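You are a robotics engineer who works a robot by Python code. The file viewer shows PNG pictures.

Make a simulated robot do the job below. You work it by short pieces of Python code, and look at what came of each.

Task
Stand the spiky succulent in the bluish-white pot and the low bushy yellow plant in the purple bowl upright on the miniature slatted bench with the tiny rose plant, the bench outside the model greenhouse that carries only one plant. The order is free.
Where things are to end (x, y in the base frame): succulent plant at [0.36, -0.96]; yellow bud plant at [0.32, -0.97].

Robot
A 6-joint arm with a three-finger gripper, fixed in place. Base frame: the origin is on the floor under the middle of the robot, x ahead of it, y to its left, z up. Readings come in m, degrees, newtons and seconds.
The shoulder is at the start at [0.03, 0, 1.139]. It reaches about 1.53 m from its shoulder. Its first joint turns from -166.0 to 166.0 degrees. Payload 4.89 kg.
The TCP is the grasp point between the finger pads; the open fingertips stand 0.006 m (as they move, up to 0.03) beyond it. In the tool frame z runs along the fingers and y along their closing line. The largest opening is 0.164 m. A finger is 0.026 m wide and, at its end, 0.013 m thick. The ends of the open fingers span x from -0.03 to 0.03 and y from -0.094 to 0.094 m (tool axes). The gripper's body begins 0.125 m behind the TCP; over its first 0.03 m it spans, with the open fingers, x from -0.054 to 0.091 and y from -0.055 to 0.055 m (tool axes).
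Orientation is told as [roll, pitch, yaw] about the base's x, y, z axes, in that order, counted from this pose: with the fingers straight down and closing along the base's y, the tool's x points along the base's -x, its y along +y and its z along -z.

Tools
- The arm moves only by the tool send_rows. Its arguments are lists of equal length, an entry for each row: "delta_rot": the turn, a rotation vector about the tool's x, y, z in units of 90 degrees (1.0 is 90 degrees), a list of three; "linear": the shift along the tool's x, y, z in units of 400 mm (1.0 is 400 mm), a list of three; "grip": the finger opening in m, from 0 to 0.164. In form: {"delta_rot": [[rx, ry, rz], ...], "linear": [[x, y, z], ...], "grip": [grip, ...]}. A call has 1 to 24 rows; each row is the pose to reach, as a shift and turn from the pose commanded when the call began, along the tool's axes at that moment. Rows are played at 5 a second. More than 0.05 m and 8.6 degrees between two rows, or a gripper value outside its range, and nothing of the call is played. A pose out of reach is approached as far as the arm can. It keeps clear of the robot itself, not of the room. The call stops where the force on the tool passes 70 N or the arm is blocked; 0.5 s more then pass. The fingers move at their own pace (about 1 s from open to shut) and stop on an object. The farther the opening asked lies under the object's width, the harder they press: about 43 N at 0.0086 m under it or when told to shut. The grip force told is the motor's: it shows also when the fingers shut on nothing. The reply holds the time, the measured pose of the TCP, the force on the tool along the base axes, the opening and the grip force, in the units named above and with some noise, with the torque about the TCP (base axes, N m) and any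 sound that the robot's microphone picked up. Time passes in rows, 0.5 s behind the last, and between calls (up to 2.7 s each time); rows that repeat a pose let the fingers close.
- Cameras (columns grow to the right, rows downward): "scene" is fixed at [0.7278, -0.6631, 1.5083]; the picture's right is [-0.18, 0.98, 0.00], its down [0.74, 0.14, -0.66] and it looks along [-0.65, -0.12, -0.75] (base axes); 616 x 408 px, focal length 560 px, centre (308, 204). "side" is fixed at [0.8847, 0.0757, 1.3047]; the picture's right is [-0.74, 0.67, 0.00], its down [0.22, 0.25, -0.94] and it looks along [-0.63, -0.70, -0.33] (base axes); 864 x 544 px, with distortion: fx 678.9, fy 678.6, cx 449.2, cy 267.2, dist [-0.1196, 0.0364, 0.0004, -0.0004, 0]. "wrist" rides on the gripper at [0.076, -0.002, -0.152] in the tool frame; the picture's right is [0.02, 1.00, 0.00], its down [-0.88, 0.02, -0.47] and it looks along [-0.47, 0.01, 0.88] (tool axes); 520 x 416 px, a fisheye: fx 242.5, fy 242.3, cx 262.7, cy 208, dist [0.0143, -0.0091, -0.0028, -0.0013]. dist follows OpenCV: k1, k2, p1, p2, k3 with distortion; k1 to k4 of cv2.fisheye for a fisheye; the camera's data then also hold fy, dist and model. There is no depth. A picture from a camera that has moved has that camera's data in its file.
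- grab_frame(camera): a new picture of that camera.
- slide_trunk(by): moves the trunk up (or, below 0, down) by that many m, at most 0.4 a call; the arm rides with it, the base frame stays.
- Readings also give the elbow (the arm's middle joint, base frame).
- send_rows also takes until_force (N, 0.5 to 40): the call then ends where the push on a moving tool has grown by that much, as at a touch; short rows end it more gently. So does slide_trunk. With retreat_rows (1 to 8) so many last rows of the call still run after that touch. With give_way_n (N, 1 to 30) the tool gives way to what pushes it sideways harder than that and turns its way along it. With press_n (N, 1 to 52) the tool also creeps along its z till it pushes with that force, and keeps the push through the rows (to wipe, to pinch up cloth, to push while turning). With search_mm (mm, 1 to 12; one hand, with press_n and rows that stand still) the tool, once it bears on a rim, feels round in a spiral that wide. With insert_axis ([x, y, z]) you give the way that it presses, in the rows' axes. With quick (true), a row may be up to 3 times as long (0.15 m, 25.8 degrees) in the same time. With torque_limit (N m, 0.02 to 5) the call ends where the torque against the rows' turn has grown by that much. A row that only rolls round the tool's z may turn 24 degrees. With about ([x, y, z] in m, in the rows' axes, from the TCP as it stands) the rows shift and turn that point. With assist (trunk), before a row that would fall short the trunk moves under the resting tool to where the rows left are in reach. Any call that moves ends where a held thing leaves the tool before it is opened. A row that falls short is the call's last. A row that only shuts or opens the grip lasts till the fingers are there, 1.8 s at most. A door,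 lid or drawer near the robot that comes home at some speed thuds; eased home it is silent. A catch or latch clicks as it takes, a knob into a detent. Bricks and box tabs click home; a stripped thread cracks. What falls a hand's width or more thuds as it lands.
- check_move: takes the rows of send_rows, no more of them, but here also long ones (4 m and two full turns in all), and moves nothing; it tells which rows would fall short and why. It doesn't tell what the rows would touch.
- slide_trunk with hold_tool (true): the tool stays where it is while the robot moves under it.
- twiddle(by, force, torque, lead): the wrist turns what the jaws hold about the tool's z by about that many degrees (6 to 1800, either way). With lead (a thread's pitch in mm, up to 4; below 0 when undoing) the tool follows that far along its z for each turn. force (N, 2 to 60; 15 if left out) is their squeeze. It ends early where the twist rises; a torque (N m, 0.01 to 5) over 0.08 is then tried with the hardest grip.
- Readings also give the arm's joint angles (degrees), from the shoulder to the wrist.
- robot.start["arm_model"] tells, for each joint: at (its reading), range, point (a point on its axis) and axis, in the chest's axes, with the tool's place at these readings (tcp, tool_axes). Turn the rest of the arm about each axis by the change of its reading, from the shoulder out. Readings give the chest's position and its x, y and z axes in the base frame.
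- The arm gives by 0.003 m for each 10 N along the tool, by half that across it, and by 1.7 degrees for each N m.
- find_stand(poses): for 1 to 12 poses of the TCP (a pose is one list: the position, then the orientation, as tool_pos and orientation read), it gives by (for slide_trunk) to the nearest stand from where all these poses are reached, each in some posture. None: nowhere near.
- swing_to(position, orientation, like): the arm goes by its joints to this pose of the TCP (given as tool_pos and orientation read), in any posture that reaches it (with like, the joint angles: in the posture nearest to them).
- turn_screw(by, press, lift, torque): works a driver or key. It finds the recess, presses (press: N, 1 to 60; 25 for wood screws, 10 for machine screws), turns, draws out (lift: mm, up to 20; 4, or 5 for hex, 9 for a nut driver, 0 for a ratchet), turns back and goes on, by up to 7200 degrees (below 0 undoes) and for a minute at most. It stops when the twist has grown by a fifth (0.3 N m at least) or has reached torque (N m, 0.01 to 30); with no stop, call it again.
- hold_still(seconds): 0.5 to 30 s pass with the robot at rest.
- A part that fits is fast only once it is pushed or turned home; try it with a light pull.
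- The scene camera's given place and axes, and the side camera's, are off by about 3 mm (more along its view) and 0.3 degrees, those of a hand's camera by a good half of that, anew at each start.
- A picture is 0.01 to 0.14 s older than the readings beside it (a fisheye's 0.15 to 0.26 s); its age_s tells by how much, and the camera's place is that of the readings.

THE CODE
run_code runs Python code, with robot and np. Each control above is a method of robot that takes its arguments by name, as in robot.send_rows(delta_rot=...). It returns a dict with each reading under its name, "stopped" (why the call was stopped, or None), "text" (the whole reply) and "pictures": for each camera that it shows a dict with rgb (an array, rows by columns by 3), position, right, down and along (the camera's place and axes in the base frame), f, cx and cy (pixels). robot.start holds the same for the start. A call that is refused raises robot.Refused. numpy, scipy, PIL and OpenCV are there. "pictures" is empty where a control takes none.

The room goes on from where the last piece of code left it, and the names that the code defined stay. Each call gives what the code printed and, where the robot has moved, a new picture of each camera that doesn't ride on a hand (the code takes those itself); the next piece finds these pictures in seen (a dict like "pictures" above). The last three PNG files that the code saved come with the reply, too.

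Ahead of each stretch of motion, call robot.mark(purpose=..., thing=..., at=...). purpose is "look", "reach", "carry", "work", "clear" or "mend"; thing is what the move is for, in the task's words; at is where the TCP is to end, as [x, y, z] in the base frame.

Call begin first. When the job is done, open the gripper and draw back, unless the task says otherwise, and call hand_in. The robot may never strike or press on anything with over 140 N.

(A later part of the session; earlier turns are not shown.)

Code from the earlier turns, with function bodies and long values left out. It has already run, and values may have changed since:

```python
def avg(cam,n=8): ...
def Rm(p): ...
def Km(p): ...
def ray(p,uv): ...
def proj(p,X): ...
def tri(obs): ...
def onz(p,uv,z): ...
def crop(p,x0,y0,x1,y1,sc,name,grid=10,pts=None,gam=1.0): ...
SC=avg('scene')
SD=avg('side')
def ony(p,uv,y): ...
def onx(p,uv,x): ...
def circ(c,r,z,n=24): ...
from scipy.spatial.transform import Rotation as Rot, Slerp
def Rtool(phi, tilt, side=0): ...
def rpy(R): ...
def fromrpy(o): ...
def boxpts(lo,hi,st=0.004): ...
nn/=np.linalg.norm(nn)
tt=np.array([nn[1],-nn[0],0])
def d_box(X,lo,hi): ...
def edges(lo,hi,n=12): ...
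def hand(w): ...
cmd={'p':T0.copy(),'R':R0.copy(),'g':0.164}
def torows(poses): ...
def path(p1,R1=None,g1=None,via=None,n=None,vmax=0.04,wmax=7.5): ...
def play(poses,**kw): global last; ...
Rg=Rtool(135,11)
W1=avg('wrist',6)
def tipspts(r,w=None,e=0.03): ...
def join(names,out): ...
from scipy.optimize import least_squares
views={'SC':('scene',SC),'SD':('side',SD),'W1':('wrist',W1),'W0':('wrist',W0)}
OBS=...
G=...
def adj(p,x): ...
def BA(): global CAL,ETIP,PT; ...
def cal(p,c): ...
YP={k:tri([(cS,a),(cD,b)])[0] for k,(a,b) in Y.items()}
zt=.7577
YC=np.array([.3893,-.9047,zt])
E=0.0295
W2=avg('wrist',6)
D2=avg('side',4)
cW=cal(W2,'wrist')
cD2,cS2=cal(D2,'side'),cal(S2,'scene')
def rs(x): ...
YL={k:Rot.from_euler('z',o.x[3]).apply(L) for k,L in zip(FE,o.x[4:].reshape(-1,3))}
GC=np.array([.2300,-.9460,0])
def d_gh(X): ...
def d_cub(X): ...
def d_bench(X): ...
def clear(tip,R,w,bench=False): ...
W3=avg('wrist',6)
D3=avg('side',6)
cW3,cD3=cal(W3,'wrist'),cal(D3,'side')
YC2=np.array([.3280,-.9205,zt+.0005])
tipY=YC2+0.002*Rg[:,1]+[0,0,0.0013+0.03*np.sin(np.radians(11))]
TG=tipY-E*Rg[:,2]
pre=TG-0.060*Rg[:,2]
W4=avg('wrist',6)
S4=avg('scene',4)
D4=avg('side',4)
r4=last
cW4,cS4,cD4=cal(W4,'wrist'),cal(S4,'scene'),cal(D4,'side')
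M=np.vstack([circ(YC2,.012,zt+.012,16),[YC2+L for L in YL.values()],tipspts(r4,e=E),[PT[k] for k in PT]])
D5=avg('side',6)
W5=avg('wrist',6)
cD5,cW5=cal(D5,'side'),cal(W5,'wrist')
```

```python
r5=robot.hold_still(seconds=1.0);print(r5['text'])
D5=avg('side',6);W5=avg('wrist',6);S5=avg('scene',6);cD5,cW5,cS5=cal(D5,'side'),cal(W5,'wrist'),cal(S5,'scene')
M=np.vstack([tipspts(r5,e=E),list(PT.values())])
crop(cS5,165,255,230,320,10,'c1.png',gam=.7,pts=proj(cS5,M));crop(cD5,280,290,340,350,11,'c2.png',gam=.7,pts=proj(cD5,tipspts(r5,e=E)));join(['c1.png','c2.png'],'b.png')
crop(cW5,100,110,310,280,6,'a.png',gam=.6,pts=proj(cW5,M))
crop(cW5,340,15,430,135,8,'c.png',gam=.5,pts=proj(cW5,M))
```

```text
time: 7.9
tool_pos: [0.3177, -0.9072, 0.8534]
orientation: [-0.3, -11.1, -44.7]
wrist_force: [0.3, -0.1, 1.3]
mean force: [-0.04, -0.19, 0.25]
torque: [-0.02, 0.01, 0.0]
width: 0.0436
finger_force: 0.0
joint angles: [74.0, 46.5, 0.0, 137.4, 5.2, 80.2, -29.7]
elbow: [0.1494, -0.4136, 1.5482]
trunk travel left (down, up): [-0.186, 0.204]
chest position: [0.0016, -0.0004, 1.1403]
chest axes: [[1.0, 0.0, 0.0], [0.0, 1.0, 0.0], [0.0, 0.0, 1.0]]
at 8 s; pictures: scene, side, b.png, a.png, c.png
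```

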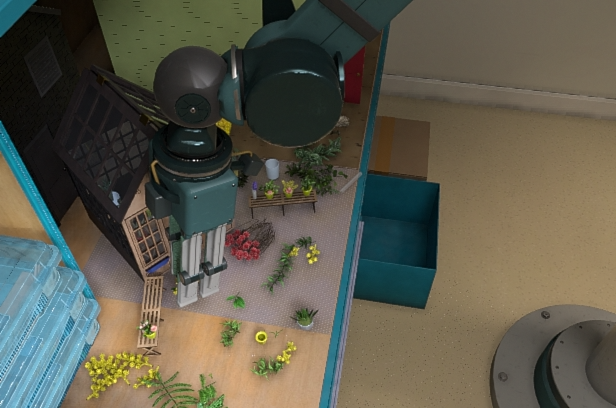

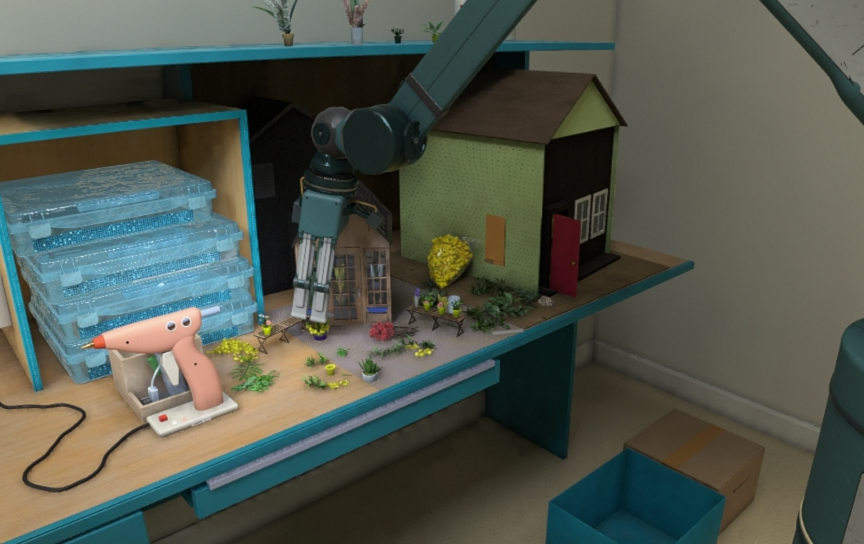

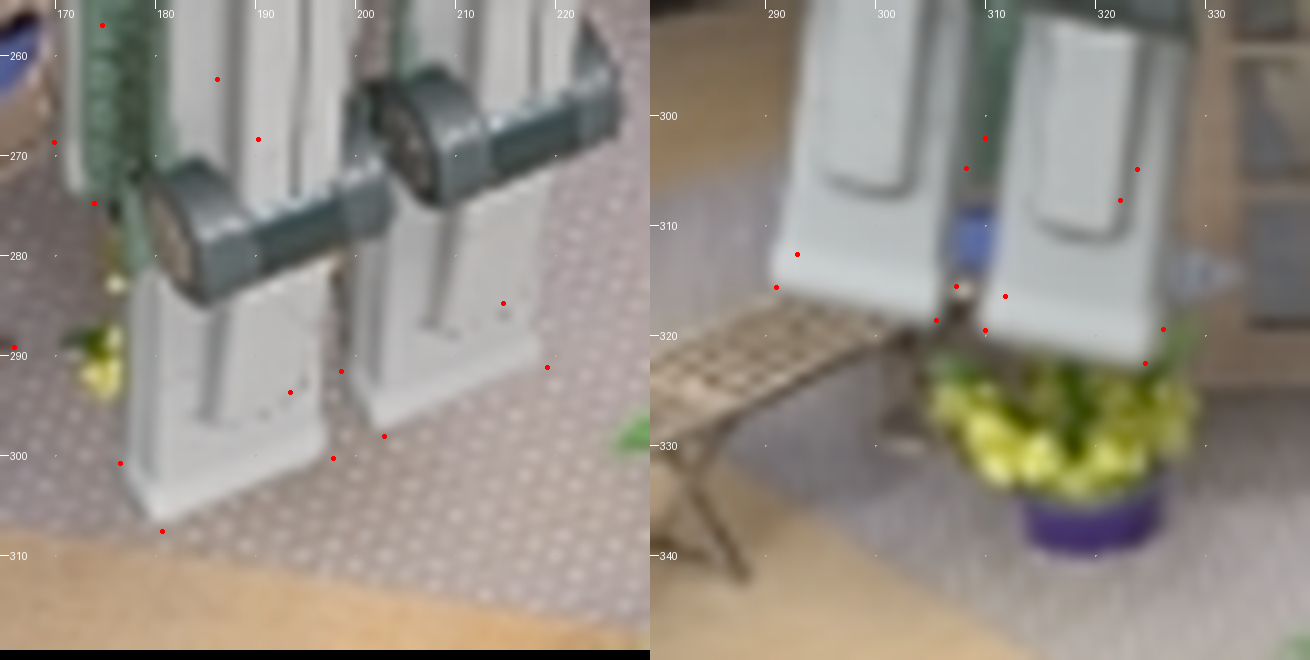

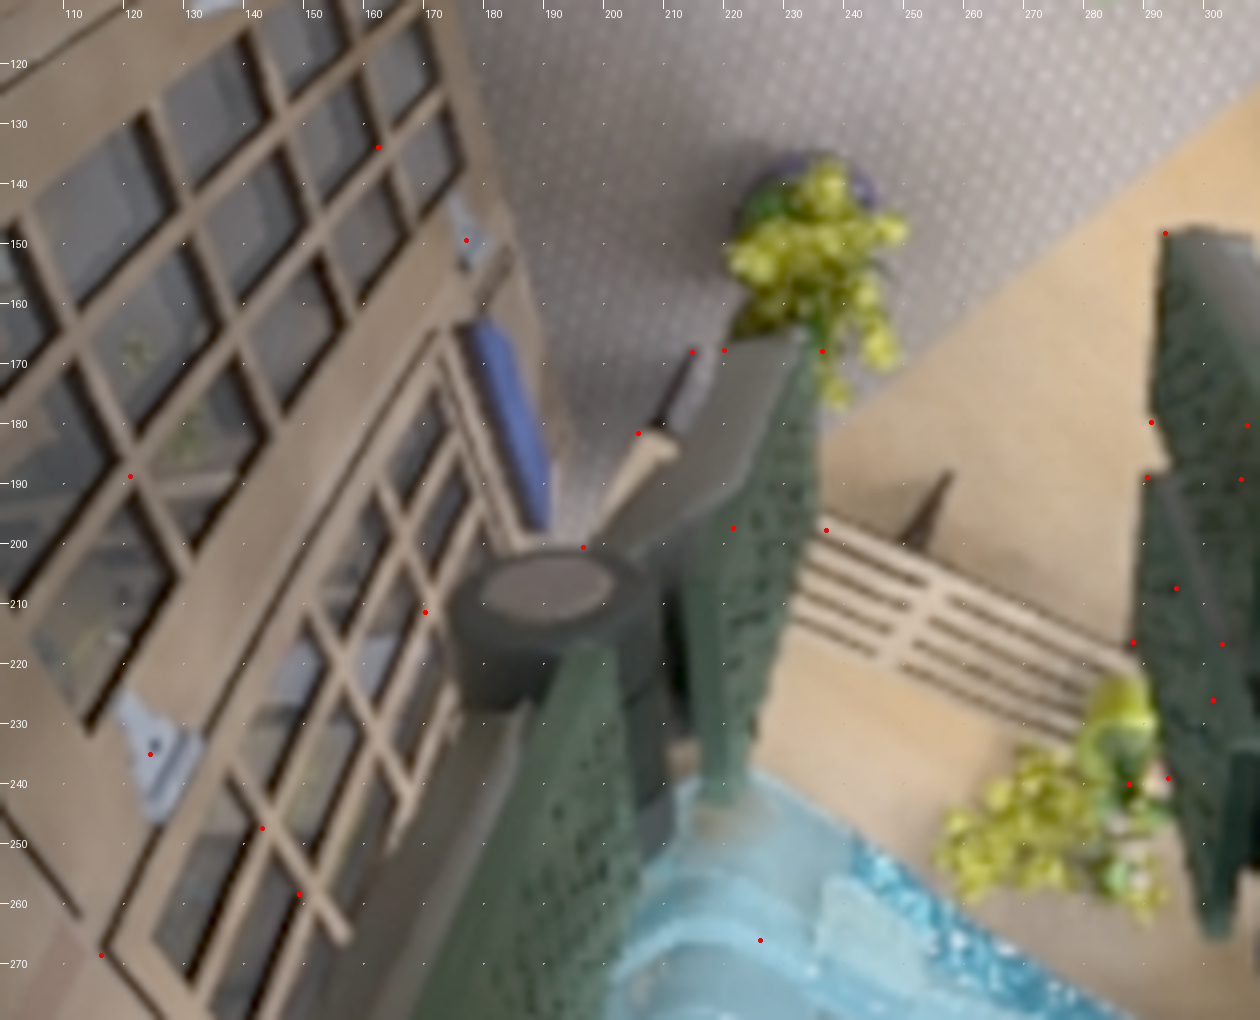

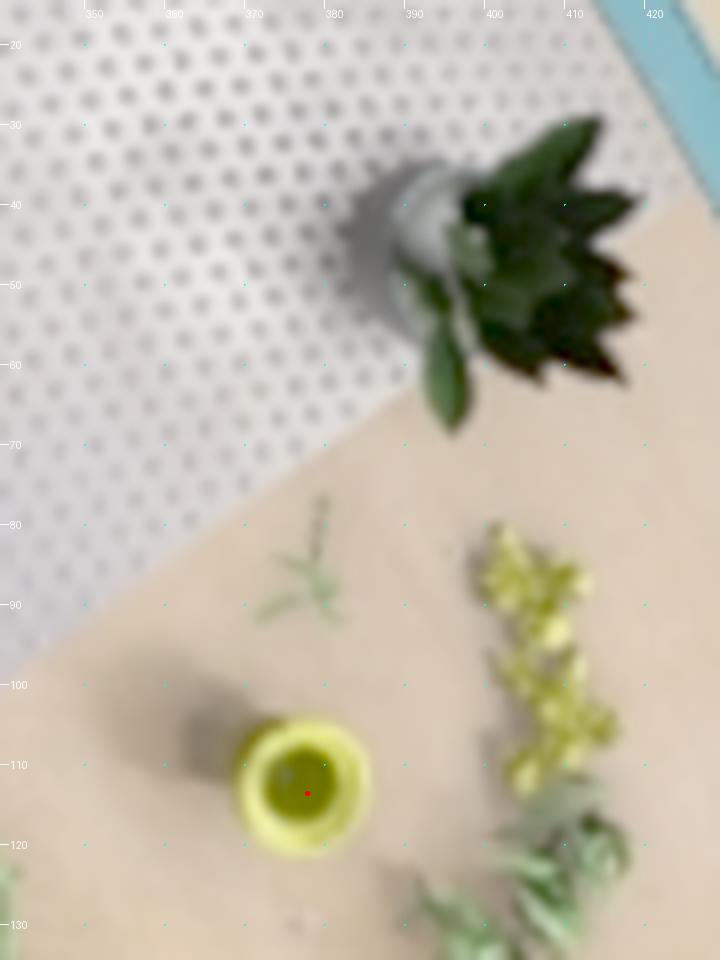

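```python
views['W5']=('wrist',W5)
for k,uv in {'x5':(162.7,133.3),'h2':(177.5,149),'x4':(121.5,187.6),'h1':(125,233.8),'fTR':(116.8,267.4),'x2':(143.8,246.4),'x1':(150,257.5),'x3':(171.2,210.6),'footF':(215.5,167.3),'bFF':(206.4,180.6),'ypot':(377.4,112.8)}.items(): OBS[k]['W5']=uv
OBS['footM']={'SC':(163.2,319.7),'SD':(288.3,342.3),'W5':(258,188)}
OBS['bMid']={'SC':(150.2,309.5),'SD':(282.4,324.8),'W5':(251.6,212.6)}
h5=r5['width']/2
G+=[(r5,(x,h5+.012,-.001),1,v,uv) for x,a,b in((-.03,(180.3,306.6),(290.4,315.6)),(-.004,(197.3,299.7),(305.8,318.7)),(.004,(202.4,297.2),(309.7,319.5)),(.03,(218.6,290.4),(324.9,322.8))) for v,uv in(('SC',a),('SD',b))]
G+=[(r5,(.03,h5,0),1,'W5',(293.3,148.1)),(r5,(-.004,h5,0),1,'W5',(290,188)),(r5,(.004,h5,0),1,'W5',(290.8,178.7)),(r5,(.013,-h5,0),1,'W5',(235,166.6))]
BA()
cS,cD,cW1,cW5,cD5,cS5=cal(SC,'scene'),cal(SD,'side'),cal(W1,'wrist'),cal(W5,'wrist'),cal(D5,'side'),cal(S5,'scene')
FE={'tipA':{'S':(186.8,327.5),'D':(288.2,336),'W1':(248.5,188.5),'W2':(225.3,153.3)},
'tipB':{'S':(195,335),'D':(291,344.3),'W1':(257,177.5),'W2':(237.3,140.3),'D2':(327,326.3)},
'tall':{'S':(175.5,331),'D':(280,332),'W1':(246.2,202)},
'budF':{'S':(192.7,345),'D':(285,350.5),'W1':(264,181.3),'W2':(247.7,147.7),'D2':(320.7,331.3)},
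'budL':{'S':(171,350.5),'D':(269.5,345),'W1':(257.3,203),'W2':(239,174.7),'D2':(306.3,326),'S2':(174,292)},
'budC':{'S':(179.5,351.3),'W1':(263,197),'W2':(246.2,168.6)},
'leafL':{'S':(167,346.5),'D':(268.7,341.5),'D2':(305.6,322.6),'S2':(170.7,288.4)},
'leafR':{'S':(192.3,325),'D':(293.3,336.3),'W2':(224,143.3),'D2':(328.8,318.7)},
'leafC':{'S':(182.7,334),'D':(280.2,334)}}
VV={'S':cS,'D':cD,'W1':cW1,'W2':cW5,'D2':cD5,'S2':cS5}
o=least_squares(rs,np.r_[-.09,-.02,0,0,np.ravel([YP[k]-YC for k in FE])],x_scale=.001,loss='soft_l1')
print(o.x[:3],np.degrees(o.x[3]),np.abs(o.fun).max())
YC3=YC+o.x[:3]; YL={k:Rot.from_euler('z',o.x[3]).apply(L) for k,L in zip(FE,o.x[4:].reshape(-1,3))}
BC=np.mean([PT[k] for k in('bNB','bNF','bFF','bFB')],0); ba=PT['bNB']+PT['bNF']-PT['bFF']-PT['bFB'];ba[2]=0;ba/=np.linalg.norm(ba);bn=np.array([-ba[1],ba[0],0]);print(BC,ba)
print(YC3,(YC3-BC)@ba,(YC3-BC)@bn,(YC3-GC)@nn,(YC3-GC)@tt)
for k,L in YL.items(): print(k,L,round(np.degrees(np.arctan2(L[1],L[0]))),np.hypot(*L[:2]).round(4))
M=np.vstack([circ(YC3,.012,YC3[2]+.0115,16),circ(YC3,.0105,YC3[2],16),[YC3+L for L in YL.values()]])
crop(cW5,210,125,260,185,11,'c1.png',gam=.6,pts=proj(cW5,M));crop(cD5,298,305,338,350,15,'c2.png',gam=.7,pts=proj(cD5,M));join(['c1.png','c2.png'],'a.png')
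def d_bench(X):
    L=np.c_[(X-BC)@ba,(X-BC)@bn,X[:,2]]
    return np.minimum(d_box(L,(-.058,-.014,.75),(.058,.014,.79)),d_box(L,(.033,-.012,.79),(.055,.018,.83)))
for phi in range(0,160,15):
  for side in(0,5):
    R=Rtool(phi,11,side); print(phi,side,clear(YC3+.002*R[:,1]+[0,0,.007],R,.044,True),clear(YC3+.002*R[:,1]+[0,0,.007],R,.026,True)['two'])
```

```text
box1 SD [-1.5065  0.4501]
(0.013, -0.02985, 0) W1 [ 0.92   -0.3923]
(0.03, 0.02985, 0) W1 [-0.6873 -1.3479]
(-0.004, 0.02985, 0) W1 [-1.1681 -0.816 ]
(-0.013, -0.08775000000000001, 0.006) SC [ 0.9787 -0.4773]
(-0.013, -0.08775000000000001, 0.006) SD [ 1.0227 -0.4307]
(-0.03, 0.08775000000000001, 0.006) SD [-0.9316  0.1376]
(0.03, 0.0338, -0.001) SD [-0.1294 -1.0061]
(0.013, -0.0218, 0) W5 [1.189  1.0887]
[[-0.0012  0.0019  0.0001 -0.0011 -0.003  -0.0011]
 [-0.0003 -0.     -0.0015  0.0019 -0.004   0.0026]
 [-0.0005  0.0031  0.0005  0.0021  0.0003  0.0014]] 0.028827392522690422 36.08165067527996
bNB [ 0.4161 -0.9614  0.7903]
bNF [ 0.4085 -0.9348  0.7911]
bFF [ 0.2971 -0.9664  0.7905]
bFB [ 0.3047 -0.9918  0.7915]
footF [ 0.3016 -0.9658  0.7594]
footN [ 0.4054 -0.9373  0.7586]
rose [ 0.3965 -0.9387  0.8167]
ypot [ 0.3605 -0.799   0.7727]
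eave [ 0.3082 -0.9976  0.9223]
fTL [ 0.2966 -0.9962  0.9179]
fTR [ 0.26   -0.9674  0.9182]
h1 [ 0.255  -0.9637  0.8971]
h2 [ 0.2555 -0.9634  0.7826]
x1 [ 0.2816 -0.9874  0.8861]
x2 [ 0.2723 -0.9789  0.8865]
x3 [ 0.2826 -0.9871  0.8322]
x4 [ 0.2375 -0.9507  0.8792]
x5 [ 0.2352 -0.9524  0.7954]
apex [ 0.2315 -0.9449  1.0241]
box3 [ 0.3867 -1.0303  0.9607]
box1 [ 0.3786 -1.0248  0.8178]
box2 [ 0.3729 -1.0295  0.8871]
wTR [ 0.1617 -0.8914  0.9237]
footM [ 0.3536 -0.9515  0.7591]
bMid [ 0.3567 -0.9632  0.7907]
[-0.0911 -0.0268 -0.0011] -1.6241868761704097 1.1296710904362612
[ 0.3566 -0.9636  0.7909] [0.9633 0.2684 0.    ]
[ 0.2982 -0.9315  0.7566] -0.047626193480811194 0.04655086090472388 0.05337049261263377 0.044913805651142
tipA [-0.0097  0.0054  0.0412] 151 0.0111
tipB [-0.0075  0.0165  0.0282] 114 0.0181
tall [-0.0006 -0.0074  0.0463] -95 0.0074
budF [0.0056 0.0156 0.0215] 70 0.0165
budL [ 0.0198 -0.0107  0.0267] -28 0.0225
budC [0.0192 0.0004 0.0259] 1 0.0192
leafL [ 0.0177 -0.0162  0.0316] -43 0.024
leafR [-0.0164  0.0108  0.039 ] 147 0.0196
leafC [0.0048 0.0052 0.0491] 47 0.0071
0 0 {'thumb': (60, 47), 'two': (1, -12), 'body': (-1, 73), 'wrist': (43, 161)} (4, -7)
0 5 {'thumb': (60, 44), 'two': (-4, -14), 'body': (-6, 71), 'wrist': (41, 158)} (-2, -10)
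15 0 {'thumb': (54, 52), 'two': (7, -7), 'body': (7, 75), 'wrist': (49, 161)} (11, -2)
15 5 {'thumb': (54, 50), 'two': (3, -10), 'body': (1, 72), 'wrist': (48, 156)} (6, -4)
30 0 {'thumb': (48, 49), 'two': (11, -7), 'body': (20, 77), 'wrist': (52, 161)} (15, 0)
30 5 {'thumb': (48, 48), 'two': (11, -8), 'body': (12, 72), 'wrist': (53, 156)} (14, -3)
45 0 {'thumb': (42, 45), 'two': (19, -10), 'body': (23, 79), 'wrist': (51, 164)} (20, -3)
45 5 {'thumb': (42, 45), 'two': (18, -10), 'body': (19, 72), 'wrist': (52, 156)} (19, -4)
60 0 {'thumb': (35, 40), 'two': (27, -14), 'body': (27, 85), 'wrist': (42, 170)} (25, -8)
60 5 {'thumb': (36, 40), 'two': (26, -14), 'body': (27, 77), 'wrist': (46, 162)} (25, -8)
75 0 {'thumb': (28, 34), 'two': (35, -12), 'body': (25, 92), 'wrist': (31, 176)} (31, -7)
75 5 {'thumb': (28, 35), 'two': (34, -12), 'body': (28, 83), 'wrist': (41, 167)} (31, -7)
90 0 {'thumb': (22, 28), 'two': (44, -6), 'body': (15, 96), 'wrist': (21, 180)} (38, -3)
90 5 {'thumb': (23, 29), 'two': (44, -6), 'body': (25, 87), 'wrist': (36, 172)} (38, -4)
105 0 {'thumb': (14, 22), 'two': (54, 3), 'body': (7, 98), 'wrist': (13, 183)} (47, 3)
105 5 {'thumb': (19, 23), 'two': (53, 2), 'body': (18, 90), 'wrist': (33, 176)} (46, 2)
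120 0 {'thumb': (9, 16), 'two': (64, 10), 'body': (0, 102), 'wrist': (11, 186)} (55, 8)
120 5 {'thumb': (15, 17), 'two': (63, 10), 'body': (14, 95), 'wrist': (31, 180)} (55, 8)
135 0 {'thumb': (7, 10), 'two': (73, 19), 'body': (-3, 108), 'wrist': (6, 190)} (64, 14)
135 5 {'thumb': (13, 11), 'two': (72, 18), 'body': (12, 103), 'wrist': (27, 185)} (64, 14)
150 0 {'thumb': (1, 3), 'two': (70, 28), 'body': (-11, 115), 'wrist': (-3, 194)} (61, 22)
150 5 {'thumb': (9, 4), 'two': (72, 28), 'body': (3, 112), 'wrist': (14, 191)} (63, 22)
at 8 s; pictures: a.png
```

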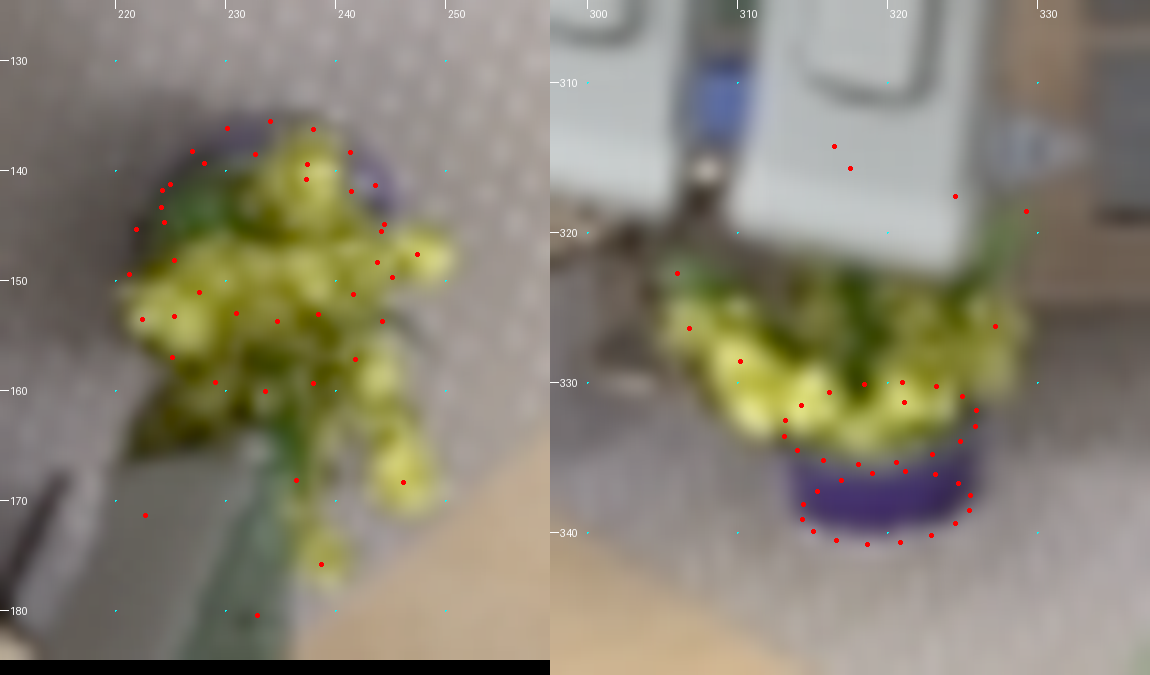

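```python
zt=.7587; YC3[2]=zt; GC=np.array([.2303,-.9454,0])
for tilt in(9,11,13):
  for side in(3,4,5,6):
    hz=0.001+0.03*np.sin(np.radians(tilt))+.03*np.sin(np.radians(side))
    out=[]
    for phi in(120,125,130):
        R=Rtool(phi,tilt,side);c=clear(YC3+.003*R[:,1]+[0,0,hz],R,.042,True);out.append((phi,min(min(v) for v in c.values())))
    o2=[]
    for phi in(50,55,60,65,70,75):
        R=Rtool(phi,tilt,side);c=clear(BC-.040*ba+.001*R[:,1]+[0,0,hz],R,.04);o2.append((phi,min(v[0] for v in c.values()),min(v[1] for v in c.values())))
    print(tilt,side,out,o2)
```

```text
9 3 [(120, 6), (125, 5), (130, 4)] [(50, 13, 8), (55, 10, 7), (60, 7, 8), (65, 4, 12), (70, 0, 16), (75, -2, 18)]
9 4 [(120, 9), (125, 8), (130, 7)] [(50, 13, 5), (55, 10, 4), (60, 7, 6), (65, 4, 10), (70, 1, 15), (75, -2, 18)]
9 5 [(120, 9), (125, 11), (130, 10)] [(50, 13, 2), (55, 10, 1), (60, 8, 4), (65, 5, 9), (70, 2, 14), (75, 1, 17)]
9 6 [(120, 9), (125, 12), (130, 13)] [(50, 13, 0), (55, 11, -1), (60, 8, 3), (65, 5, 8), (70, 3, 13), (75, 3, 16)]
11 3 [(120, 9), (125, 8), (130, 6)] [(50, 16, 8), (55, 16, 9), (60, 12, 12), (65, 9, 17), (70, 5, 19), (75, 2, 20)]
11 4 [(120, 10), (125, 11), (130, 10)] [(50, 18, 5), (55, 16, 6), (60, 13, 10), (65, 10, 15), (70, 6, 18), (75, 3, 19)]
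11 5 [(120, 10), (125, 12), (130, 13)] [(50, 18, 2), (55, 16, 4), (60, 13, 9), (65, 10, 14), (70, 7, 17), (75, 4, 18)]
11 6 [(120, 10), (125, 12), (130, 13)] [(50, 18, 0), (55, 16, 2), (60, 14, 7), (65, 11, 13), (70, 8, 16), (75, 6, 17)]
13 3 [(120, 10), (125, 10), (130, 9)] [(50, 17, 9), (55, 16, 12), (60, 14, 17), (65, 11, 19), (70, 9, 20), (75, 6, 22)]
13 4 [(120, 10), (125, 13), (130, 12)] [(50, 18, 6), (55, 16, 10), (60, 14, 15), (65, 11, 18), (70, 9, 19), (75, 7, 21)]
13 5 [(120, 10), (125, 12), (130, 13)] [(50, 18, 4), (55, 16, 9), (60, 14, 14), (65, 11, 17), (70, 9, 18), (75, 7, 20)]
13 6 [(120, 10), (125, 12), (130, 13)] [(50, 18, 2), (55, 17, 7), (60, 14, 12), (65, 11, 16), (70, 9, 17), (75, 7, 19)]
at 8 s; pictures: none, as the robot has not moved
```

```python
E=0.0297
Rg=Rtool(128,8.5,5)
tipY=YC3+0.003*Rg[:,1]*[1,1,0]+[0,0,0.0076]
print(clear(tipY,Rg,.0436,True))
TG=tipY-E*Rg[:,2]; print(TG, tipspts({'tool_pos':TG,'orientation':rpy(Rg)},0.0436,E)[:,2]-zt)
print({k:(Rg.T@(YC3+L-TG)).round(4) for k,L in YL.items()})
robot.mark(purpose='reach',thing='yellow plant in the purple bowl',at=TG.tolist())
pre=TG-0.050*Rg[:,2]
ps=path(pre,Rg,0.044,via=[pre-0.008*Rg[:,2]],n=5); ps.append(ps[-1])
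print([min(min(v) for v in clear(p+.03*R[:,2],R,g,True).values()) for p,R,g in ps])
r6=play(ps)
W6=avg('wrist',6);cW6=cal(W6,'wrist')
fp=tipspts({'tool_pos':TG,'orientation':rpy(Rg)},0.0436,E)
M=np.vstack([circ(YC3,.012,zt+.0115,16),[YC3+L for L in YL.values()],fp,list(PT.values())])
crop(cW6,170,100,330,240,7,'a.png',gam=.6,pts=proj(cW6,M))
```

```text
{'thumb': (13, 14), 'two': (68, 14), 'body': (10, 98), 'wrist': (30, 182)}
[ 0.3    -0.9247  0.7956] [0.0114 0.0125 0.0076 0.0087 0.0102 0.009  0.0063 0.0052 0.0051 0.004
 0.0013 0.0002]
{'tipA': array([ 0.0051, -0.0103, -0.0043]), 'tipB': array([ 0.0144, -0.0007,  0.0067]), 'tall': array([-0.0111, -0.0112, -0.007 ]), 'budF': array([0.0067, 0.0096, 0.0137]), 'budL': array([-0.0231,  0.0046,  0.0134]), 'budC': array([-0.014 ,  0.0109,  0.0123]), 'leafL': array([-0.0269, -0.0008,  0.0094]), 'leafR': array([ 0.0137, -0.0122, -0.0032]), 'leafC': array([-0.005 ,  0.0004, -0.0118])}
[19, 15, 12, 12, 12, 12]
time: 9.3
tool_pos: [0.3004, -0.9161, 0.844]
orientation: [-5.0, -8.4, -51.9]
wrist_force: [0.7, -0.1, 0.3]
torque: [-0.03, 0.06, -0.04]
width: 0.0436
finger_force: 0.0
joint angles: [73.1, 47.3, 0.0, 137.5, -1.8, 80.2, -20.5]
elbow: [0.1569, -0.4177, 1.5415]
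joints allow a turn about the tool's z of: [190.0, -150.0]
trunk travel left (down, up): [-0.186, 0.204]
chest position: [0.0017, -0.0004, 1.1403]
chest axes: [[1.0, -0.0001, -0.0001], [0.0001, 1.0, 0.0], [0.0001, 0.0, 1.0]]
cmd [ 0.2989 -0.9162  0.8448] [ -5.   -8.5 -52. ]
at 9 s; pictures: scene, side, a.png
```

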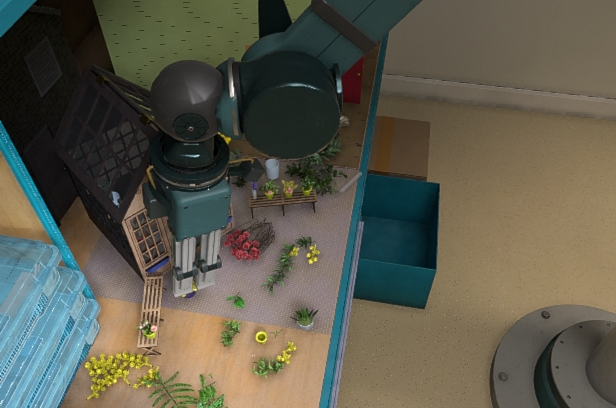

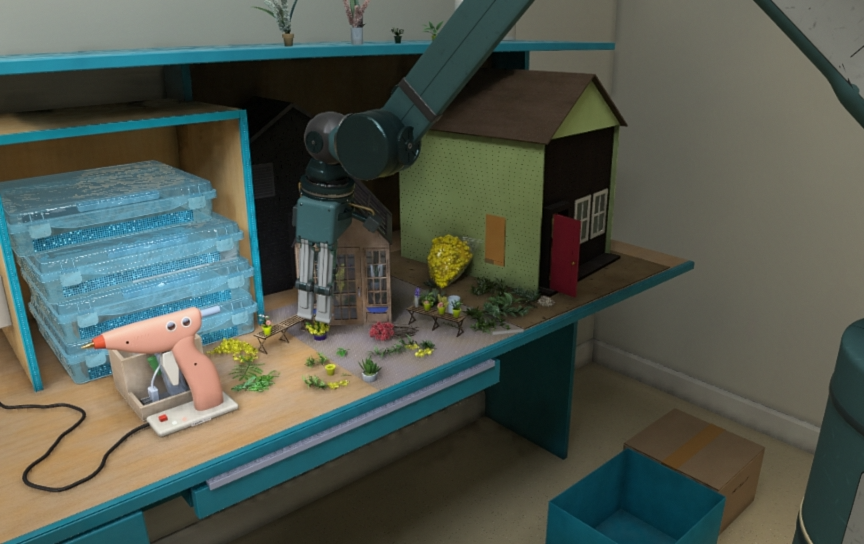

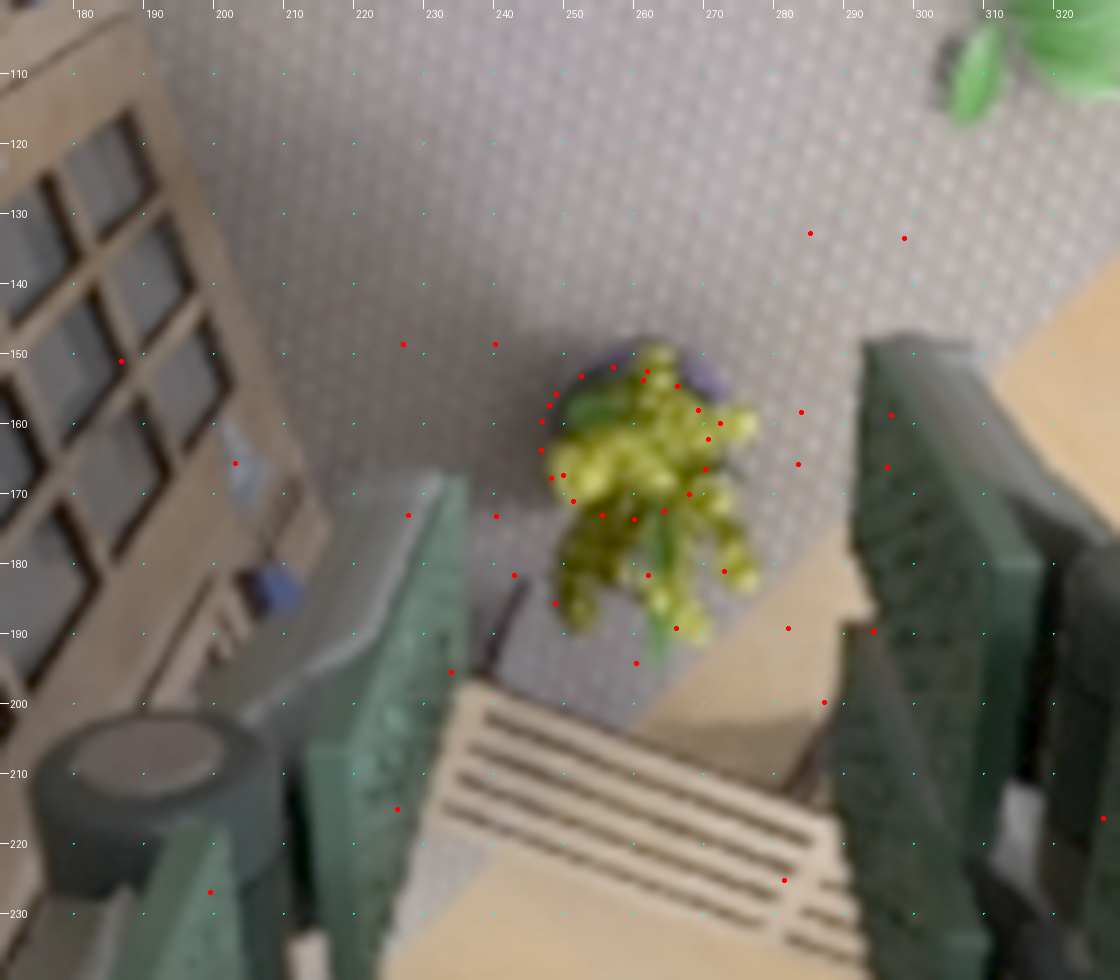

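```python
ps=path(TG+[0,0,.0003],Rg,0.044,n=10); ps+= [ps[-1]]
r7=play(ps,until_force=3)
W7=avg('wrist',6);cW7=cal(W7,'wrist');D7=avg('side',4);cD7=cal(D7,'side')
M=np.vstack([circ(YC3,.012,zt+.0115,16),[YC3+L for L in YL.values()],tipspts(r7,e=E),list(PT.values())])
crop(cW7,200,125,330,245,8,'a.png',gam=.6,pts=proj(cW7,M))
crop(cD7,275,300,345,365,12,'b.png',gam=.8)
```

```text
time: 12.4
tool_pos: [0.2998, -0.9253, 0.7955]
orientation: [-5.0, -8.4, -51.9]
wrist_force: [-1.0, 0.5, 0.8]
torque: [0.02, -0.02, 0.02]
width: 0.0436
finger_force: 0.0
joint angles: [73.2, 51.4, 0.0, 140.1, -1.8, 80.3, -20.6]
elbow: [0.1631, -0.4436, 1.5087]
joints allow a turn about the tool's z of: [190.0, -150.0]
trunk travel left (down, up): [-0.186, 0.204]
chest position: [0.0016, -0.0004, 1.1403]
chest axes: [[1.0, 0.0, 0.0], [0.0, 1.0, 0.0], [0.0, 0.0, 1.0]]
stopped in row 11: the force on the tool changed by as much as was asked; the commanded pose now lies on the row's line, as far along as the tool got
cmd [ 0.2998 -0.9253  0.7955] [ -5.   -8.4 -51.9]
at 12 s; pictures: scene, side, a.png, b.png
```

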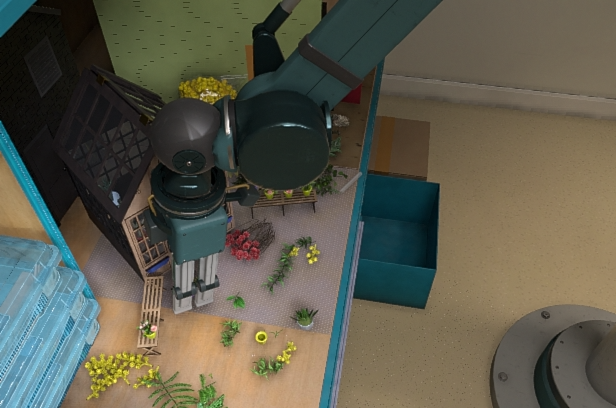

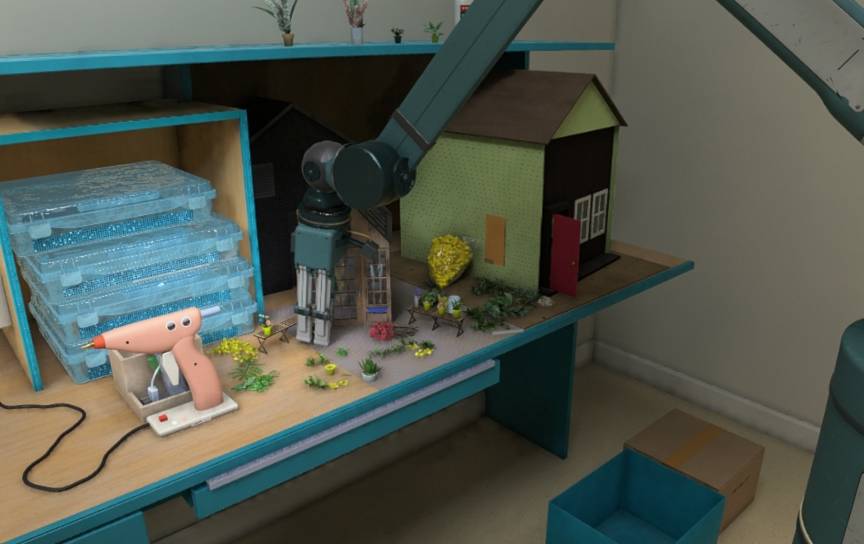

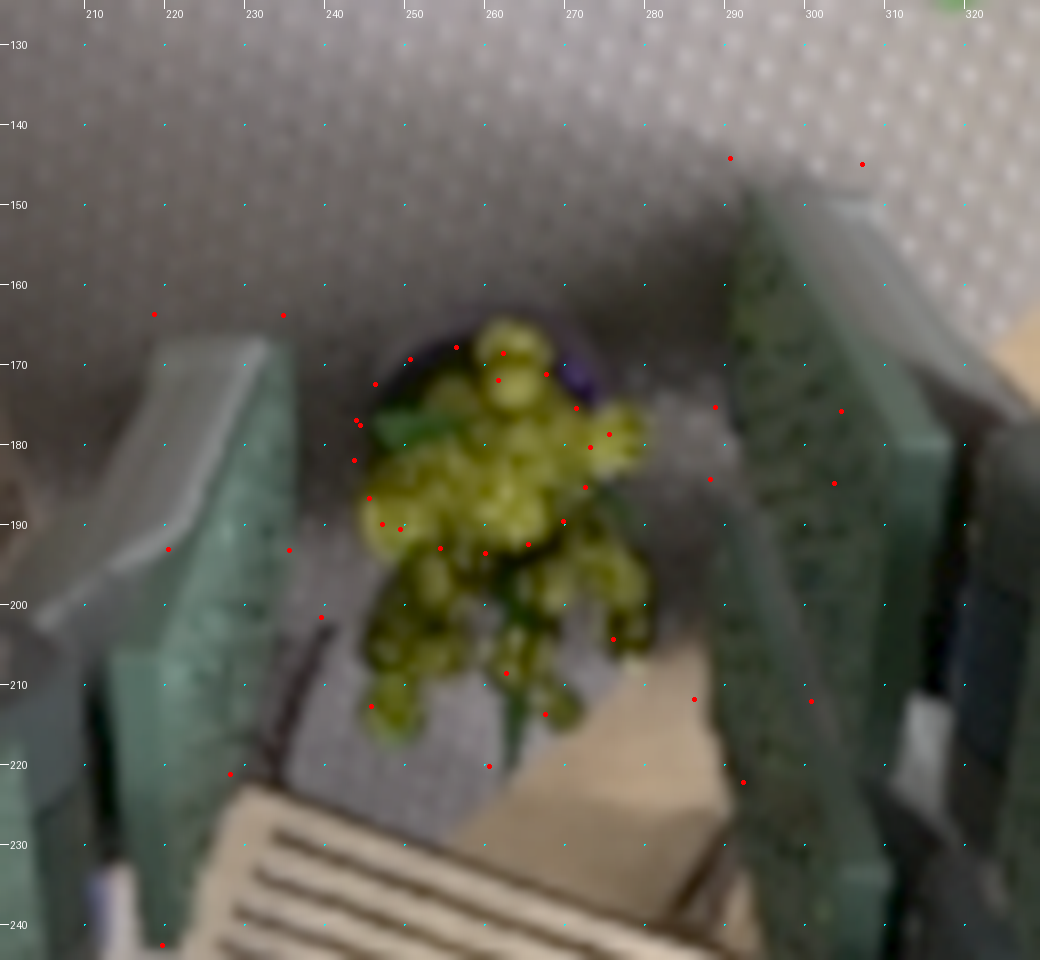

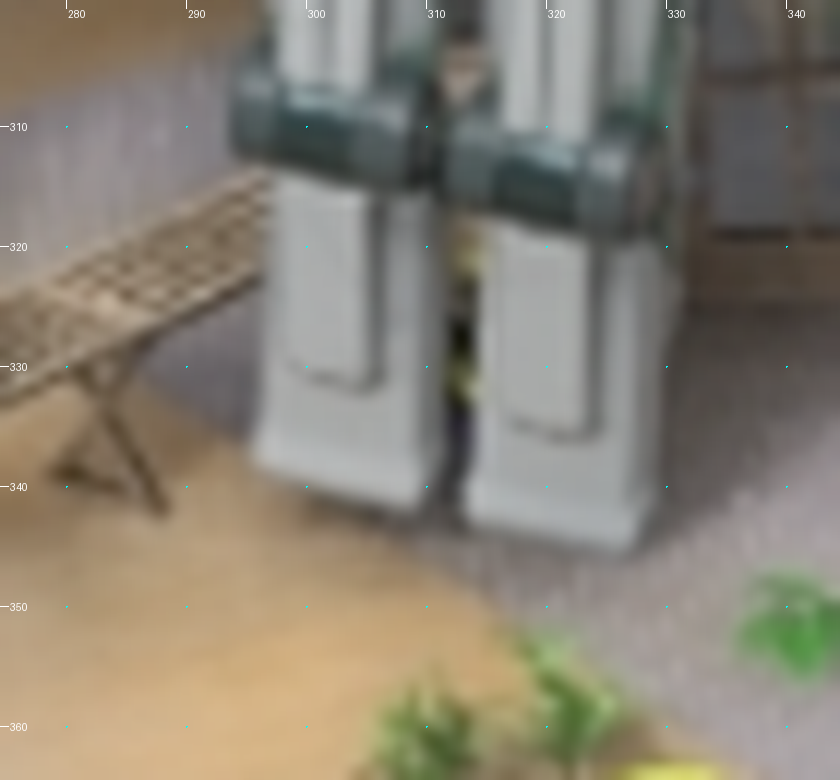

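```python
cmd['R']=Rg.copy()
p=cmd['p']+[0,0,.0003]
r8=play([(p,Rg,g) for g in(.036,.030,.026,.026,.026)])
def wshot(name='a.png',box=(200,125,330,245),sc=8,pts=None,gam=.6):
    w=cal(avg('wrist',6),'wrist'); crop(w,*box,sc,name,gam=gam,pts=None if pts is None else proj(w,pts)); return w
cW8=wshot()
```

```text
time: 13.8
tool_pos: [0.2998, -0.9253, 0.7955]
orientation: [-5.0, -8.4, -51.9]
wrist_force: [-0.3, 0.4, -0.7]
mean force: [0.04, -0.26, 0.05]
torque: [-0.02, 0.03, -0.01]
width: 0.0275
finger_force: 3.0
joint angles: [73.2, 51.4, 0.0, 140.2, -1.8, 80.3, -20.6]
elbow: [0.1631, -0.4436, 1.5087]
joints allow a turn about the tool's z of: [190.0, -150.0]
trunk travel left (down, up): [-0.186, 0.204]
chest position: [0.0016, -0.0004, 1.1403]
chest axes: [[1.0, 0.0, 0.0], [0.0, 1.0, 0.0], [0.0, 0.0, 1.0]]
cmd [ 0.2998 -0.9253  0.7958] [ -5.   -8.5 -52. ]
at 14 s; pictures: scene, side, a.png
```

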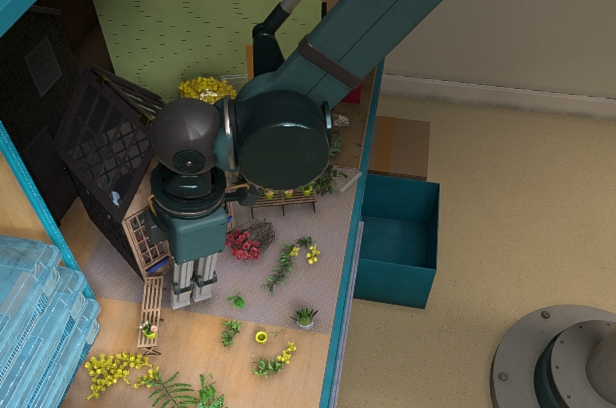

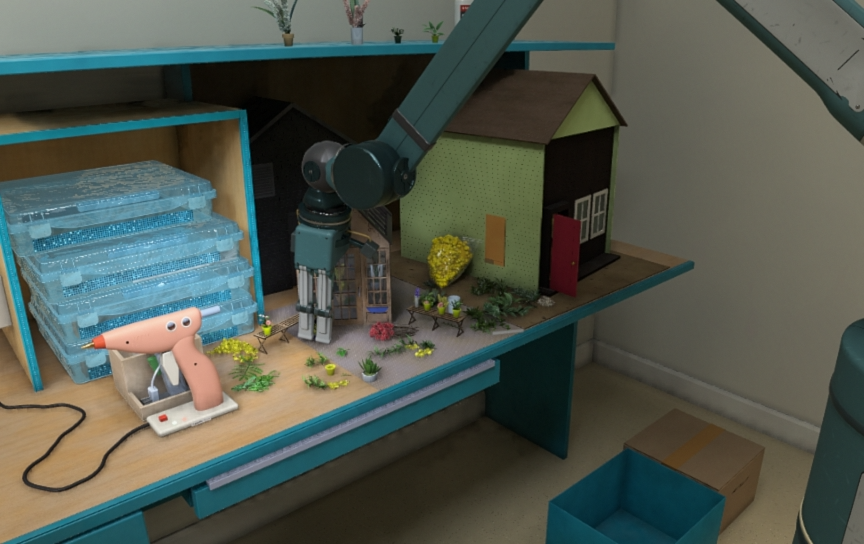

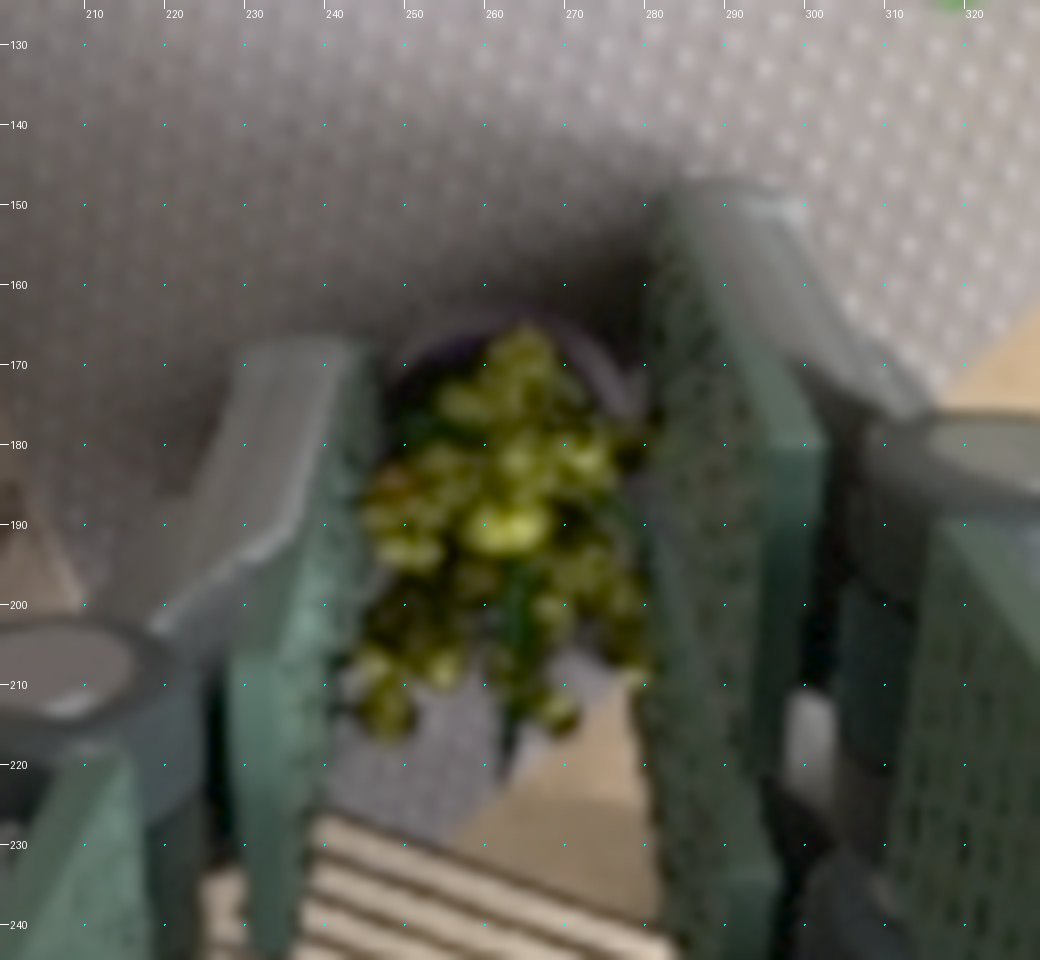

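```python
TGr=cmd['p'].copy()
Rp=Rtool(60,10,3.5)
robot.mark(purpose='carry',thing='yellow plant in the purple bowl',at=[0.324,-0.969,0.828])
ps=[(TGr,Rg,.0228)]*3
cmd['g']=.0228
up=TGr+[0.004,0.002,0.046]
ps+=path(up,Rg,.0228,via=[TGr+[0,0,.025]],n=6); ps.append(ps[-1])
r9=play(ps)
cW9=wshot(); cD9=cal(avg('side',4),'side'); crop(cD9,275,280,345,345,12,'b.png',gam=.8)
```

```text
time: 16.4
tool_pos: [0.3044, -0.9235, 0.8419]
orientation: [-5.0, -8.4, -51.9]
wrist_force: [-0.1, -0.5, 0.4]
torque: [0.01, 0.01, -0.02]
width: 0.0275
finger_force: 18.1
joint angles: [72.9, 47.9, 0.0, 137.0, -1.8, 80.3, -20.4]
elbow: [0.1584, -0.4205, 1.5348]
joints allow a turn about the tool's z of: [190.0, -150.0]
trunk travel left (down, up): [-0.186, 0.204]
chest position: [0.0016, -0.0004, 1.1403]
chest axes: [[1.0, 0.0, 0.0], [0.0, 1.0, 0.0], [0.0, 0.0, 1.0]]
cmd [ 0.3038 -0.9233  0.8418] [ -5.   -8.5 -52. ]
at 16 s; pictures: scene, side, a.png, b.png
```

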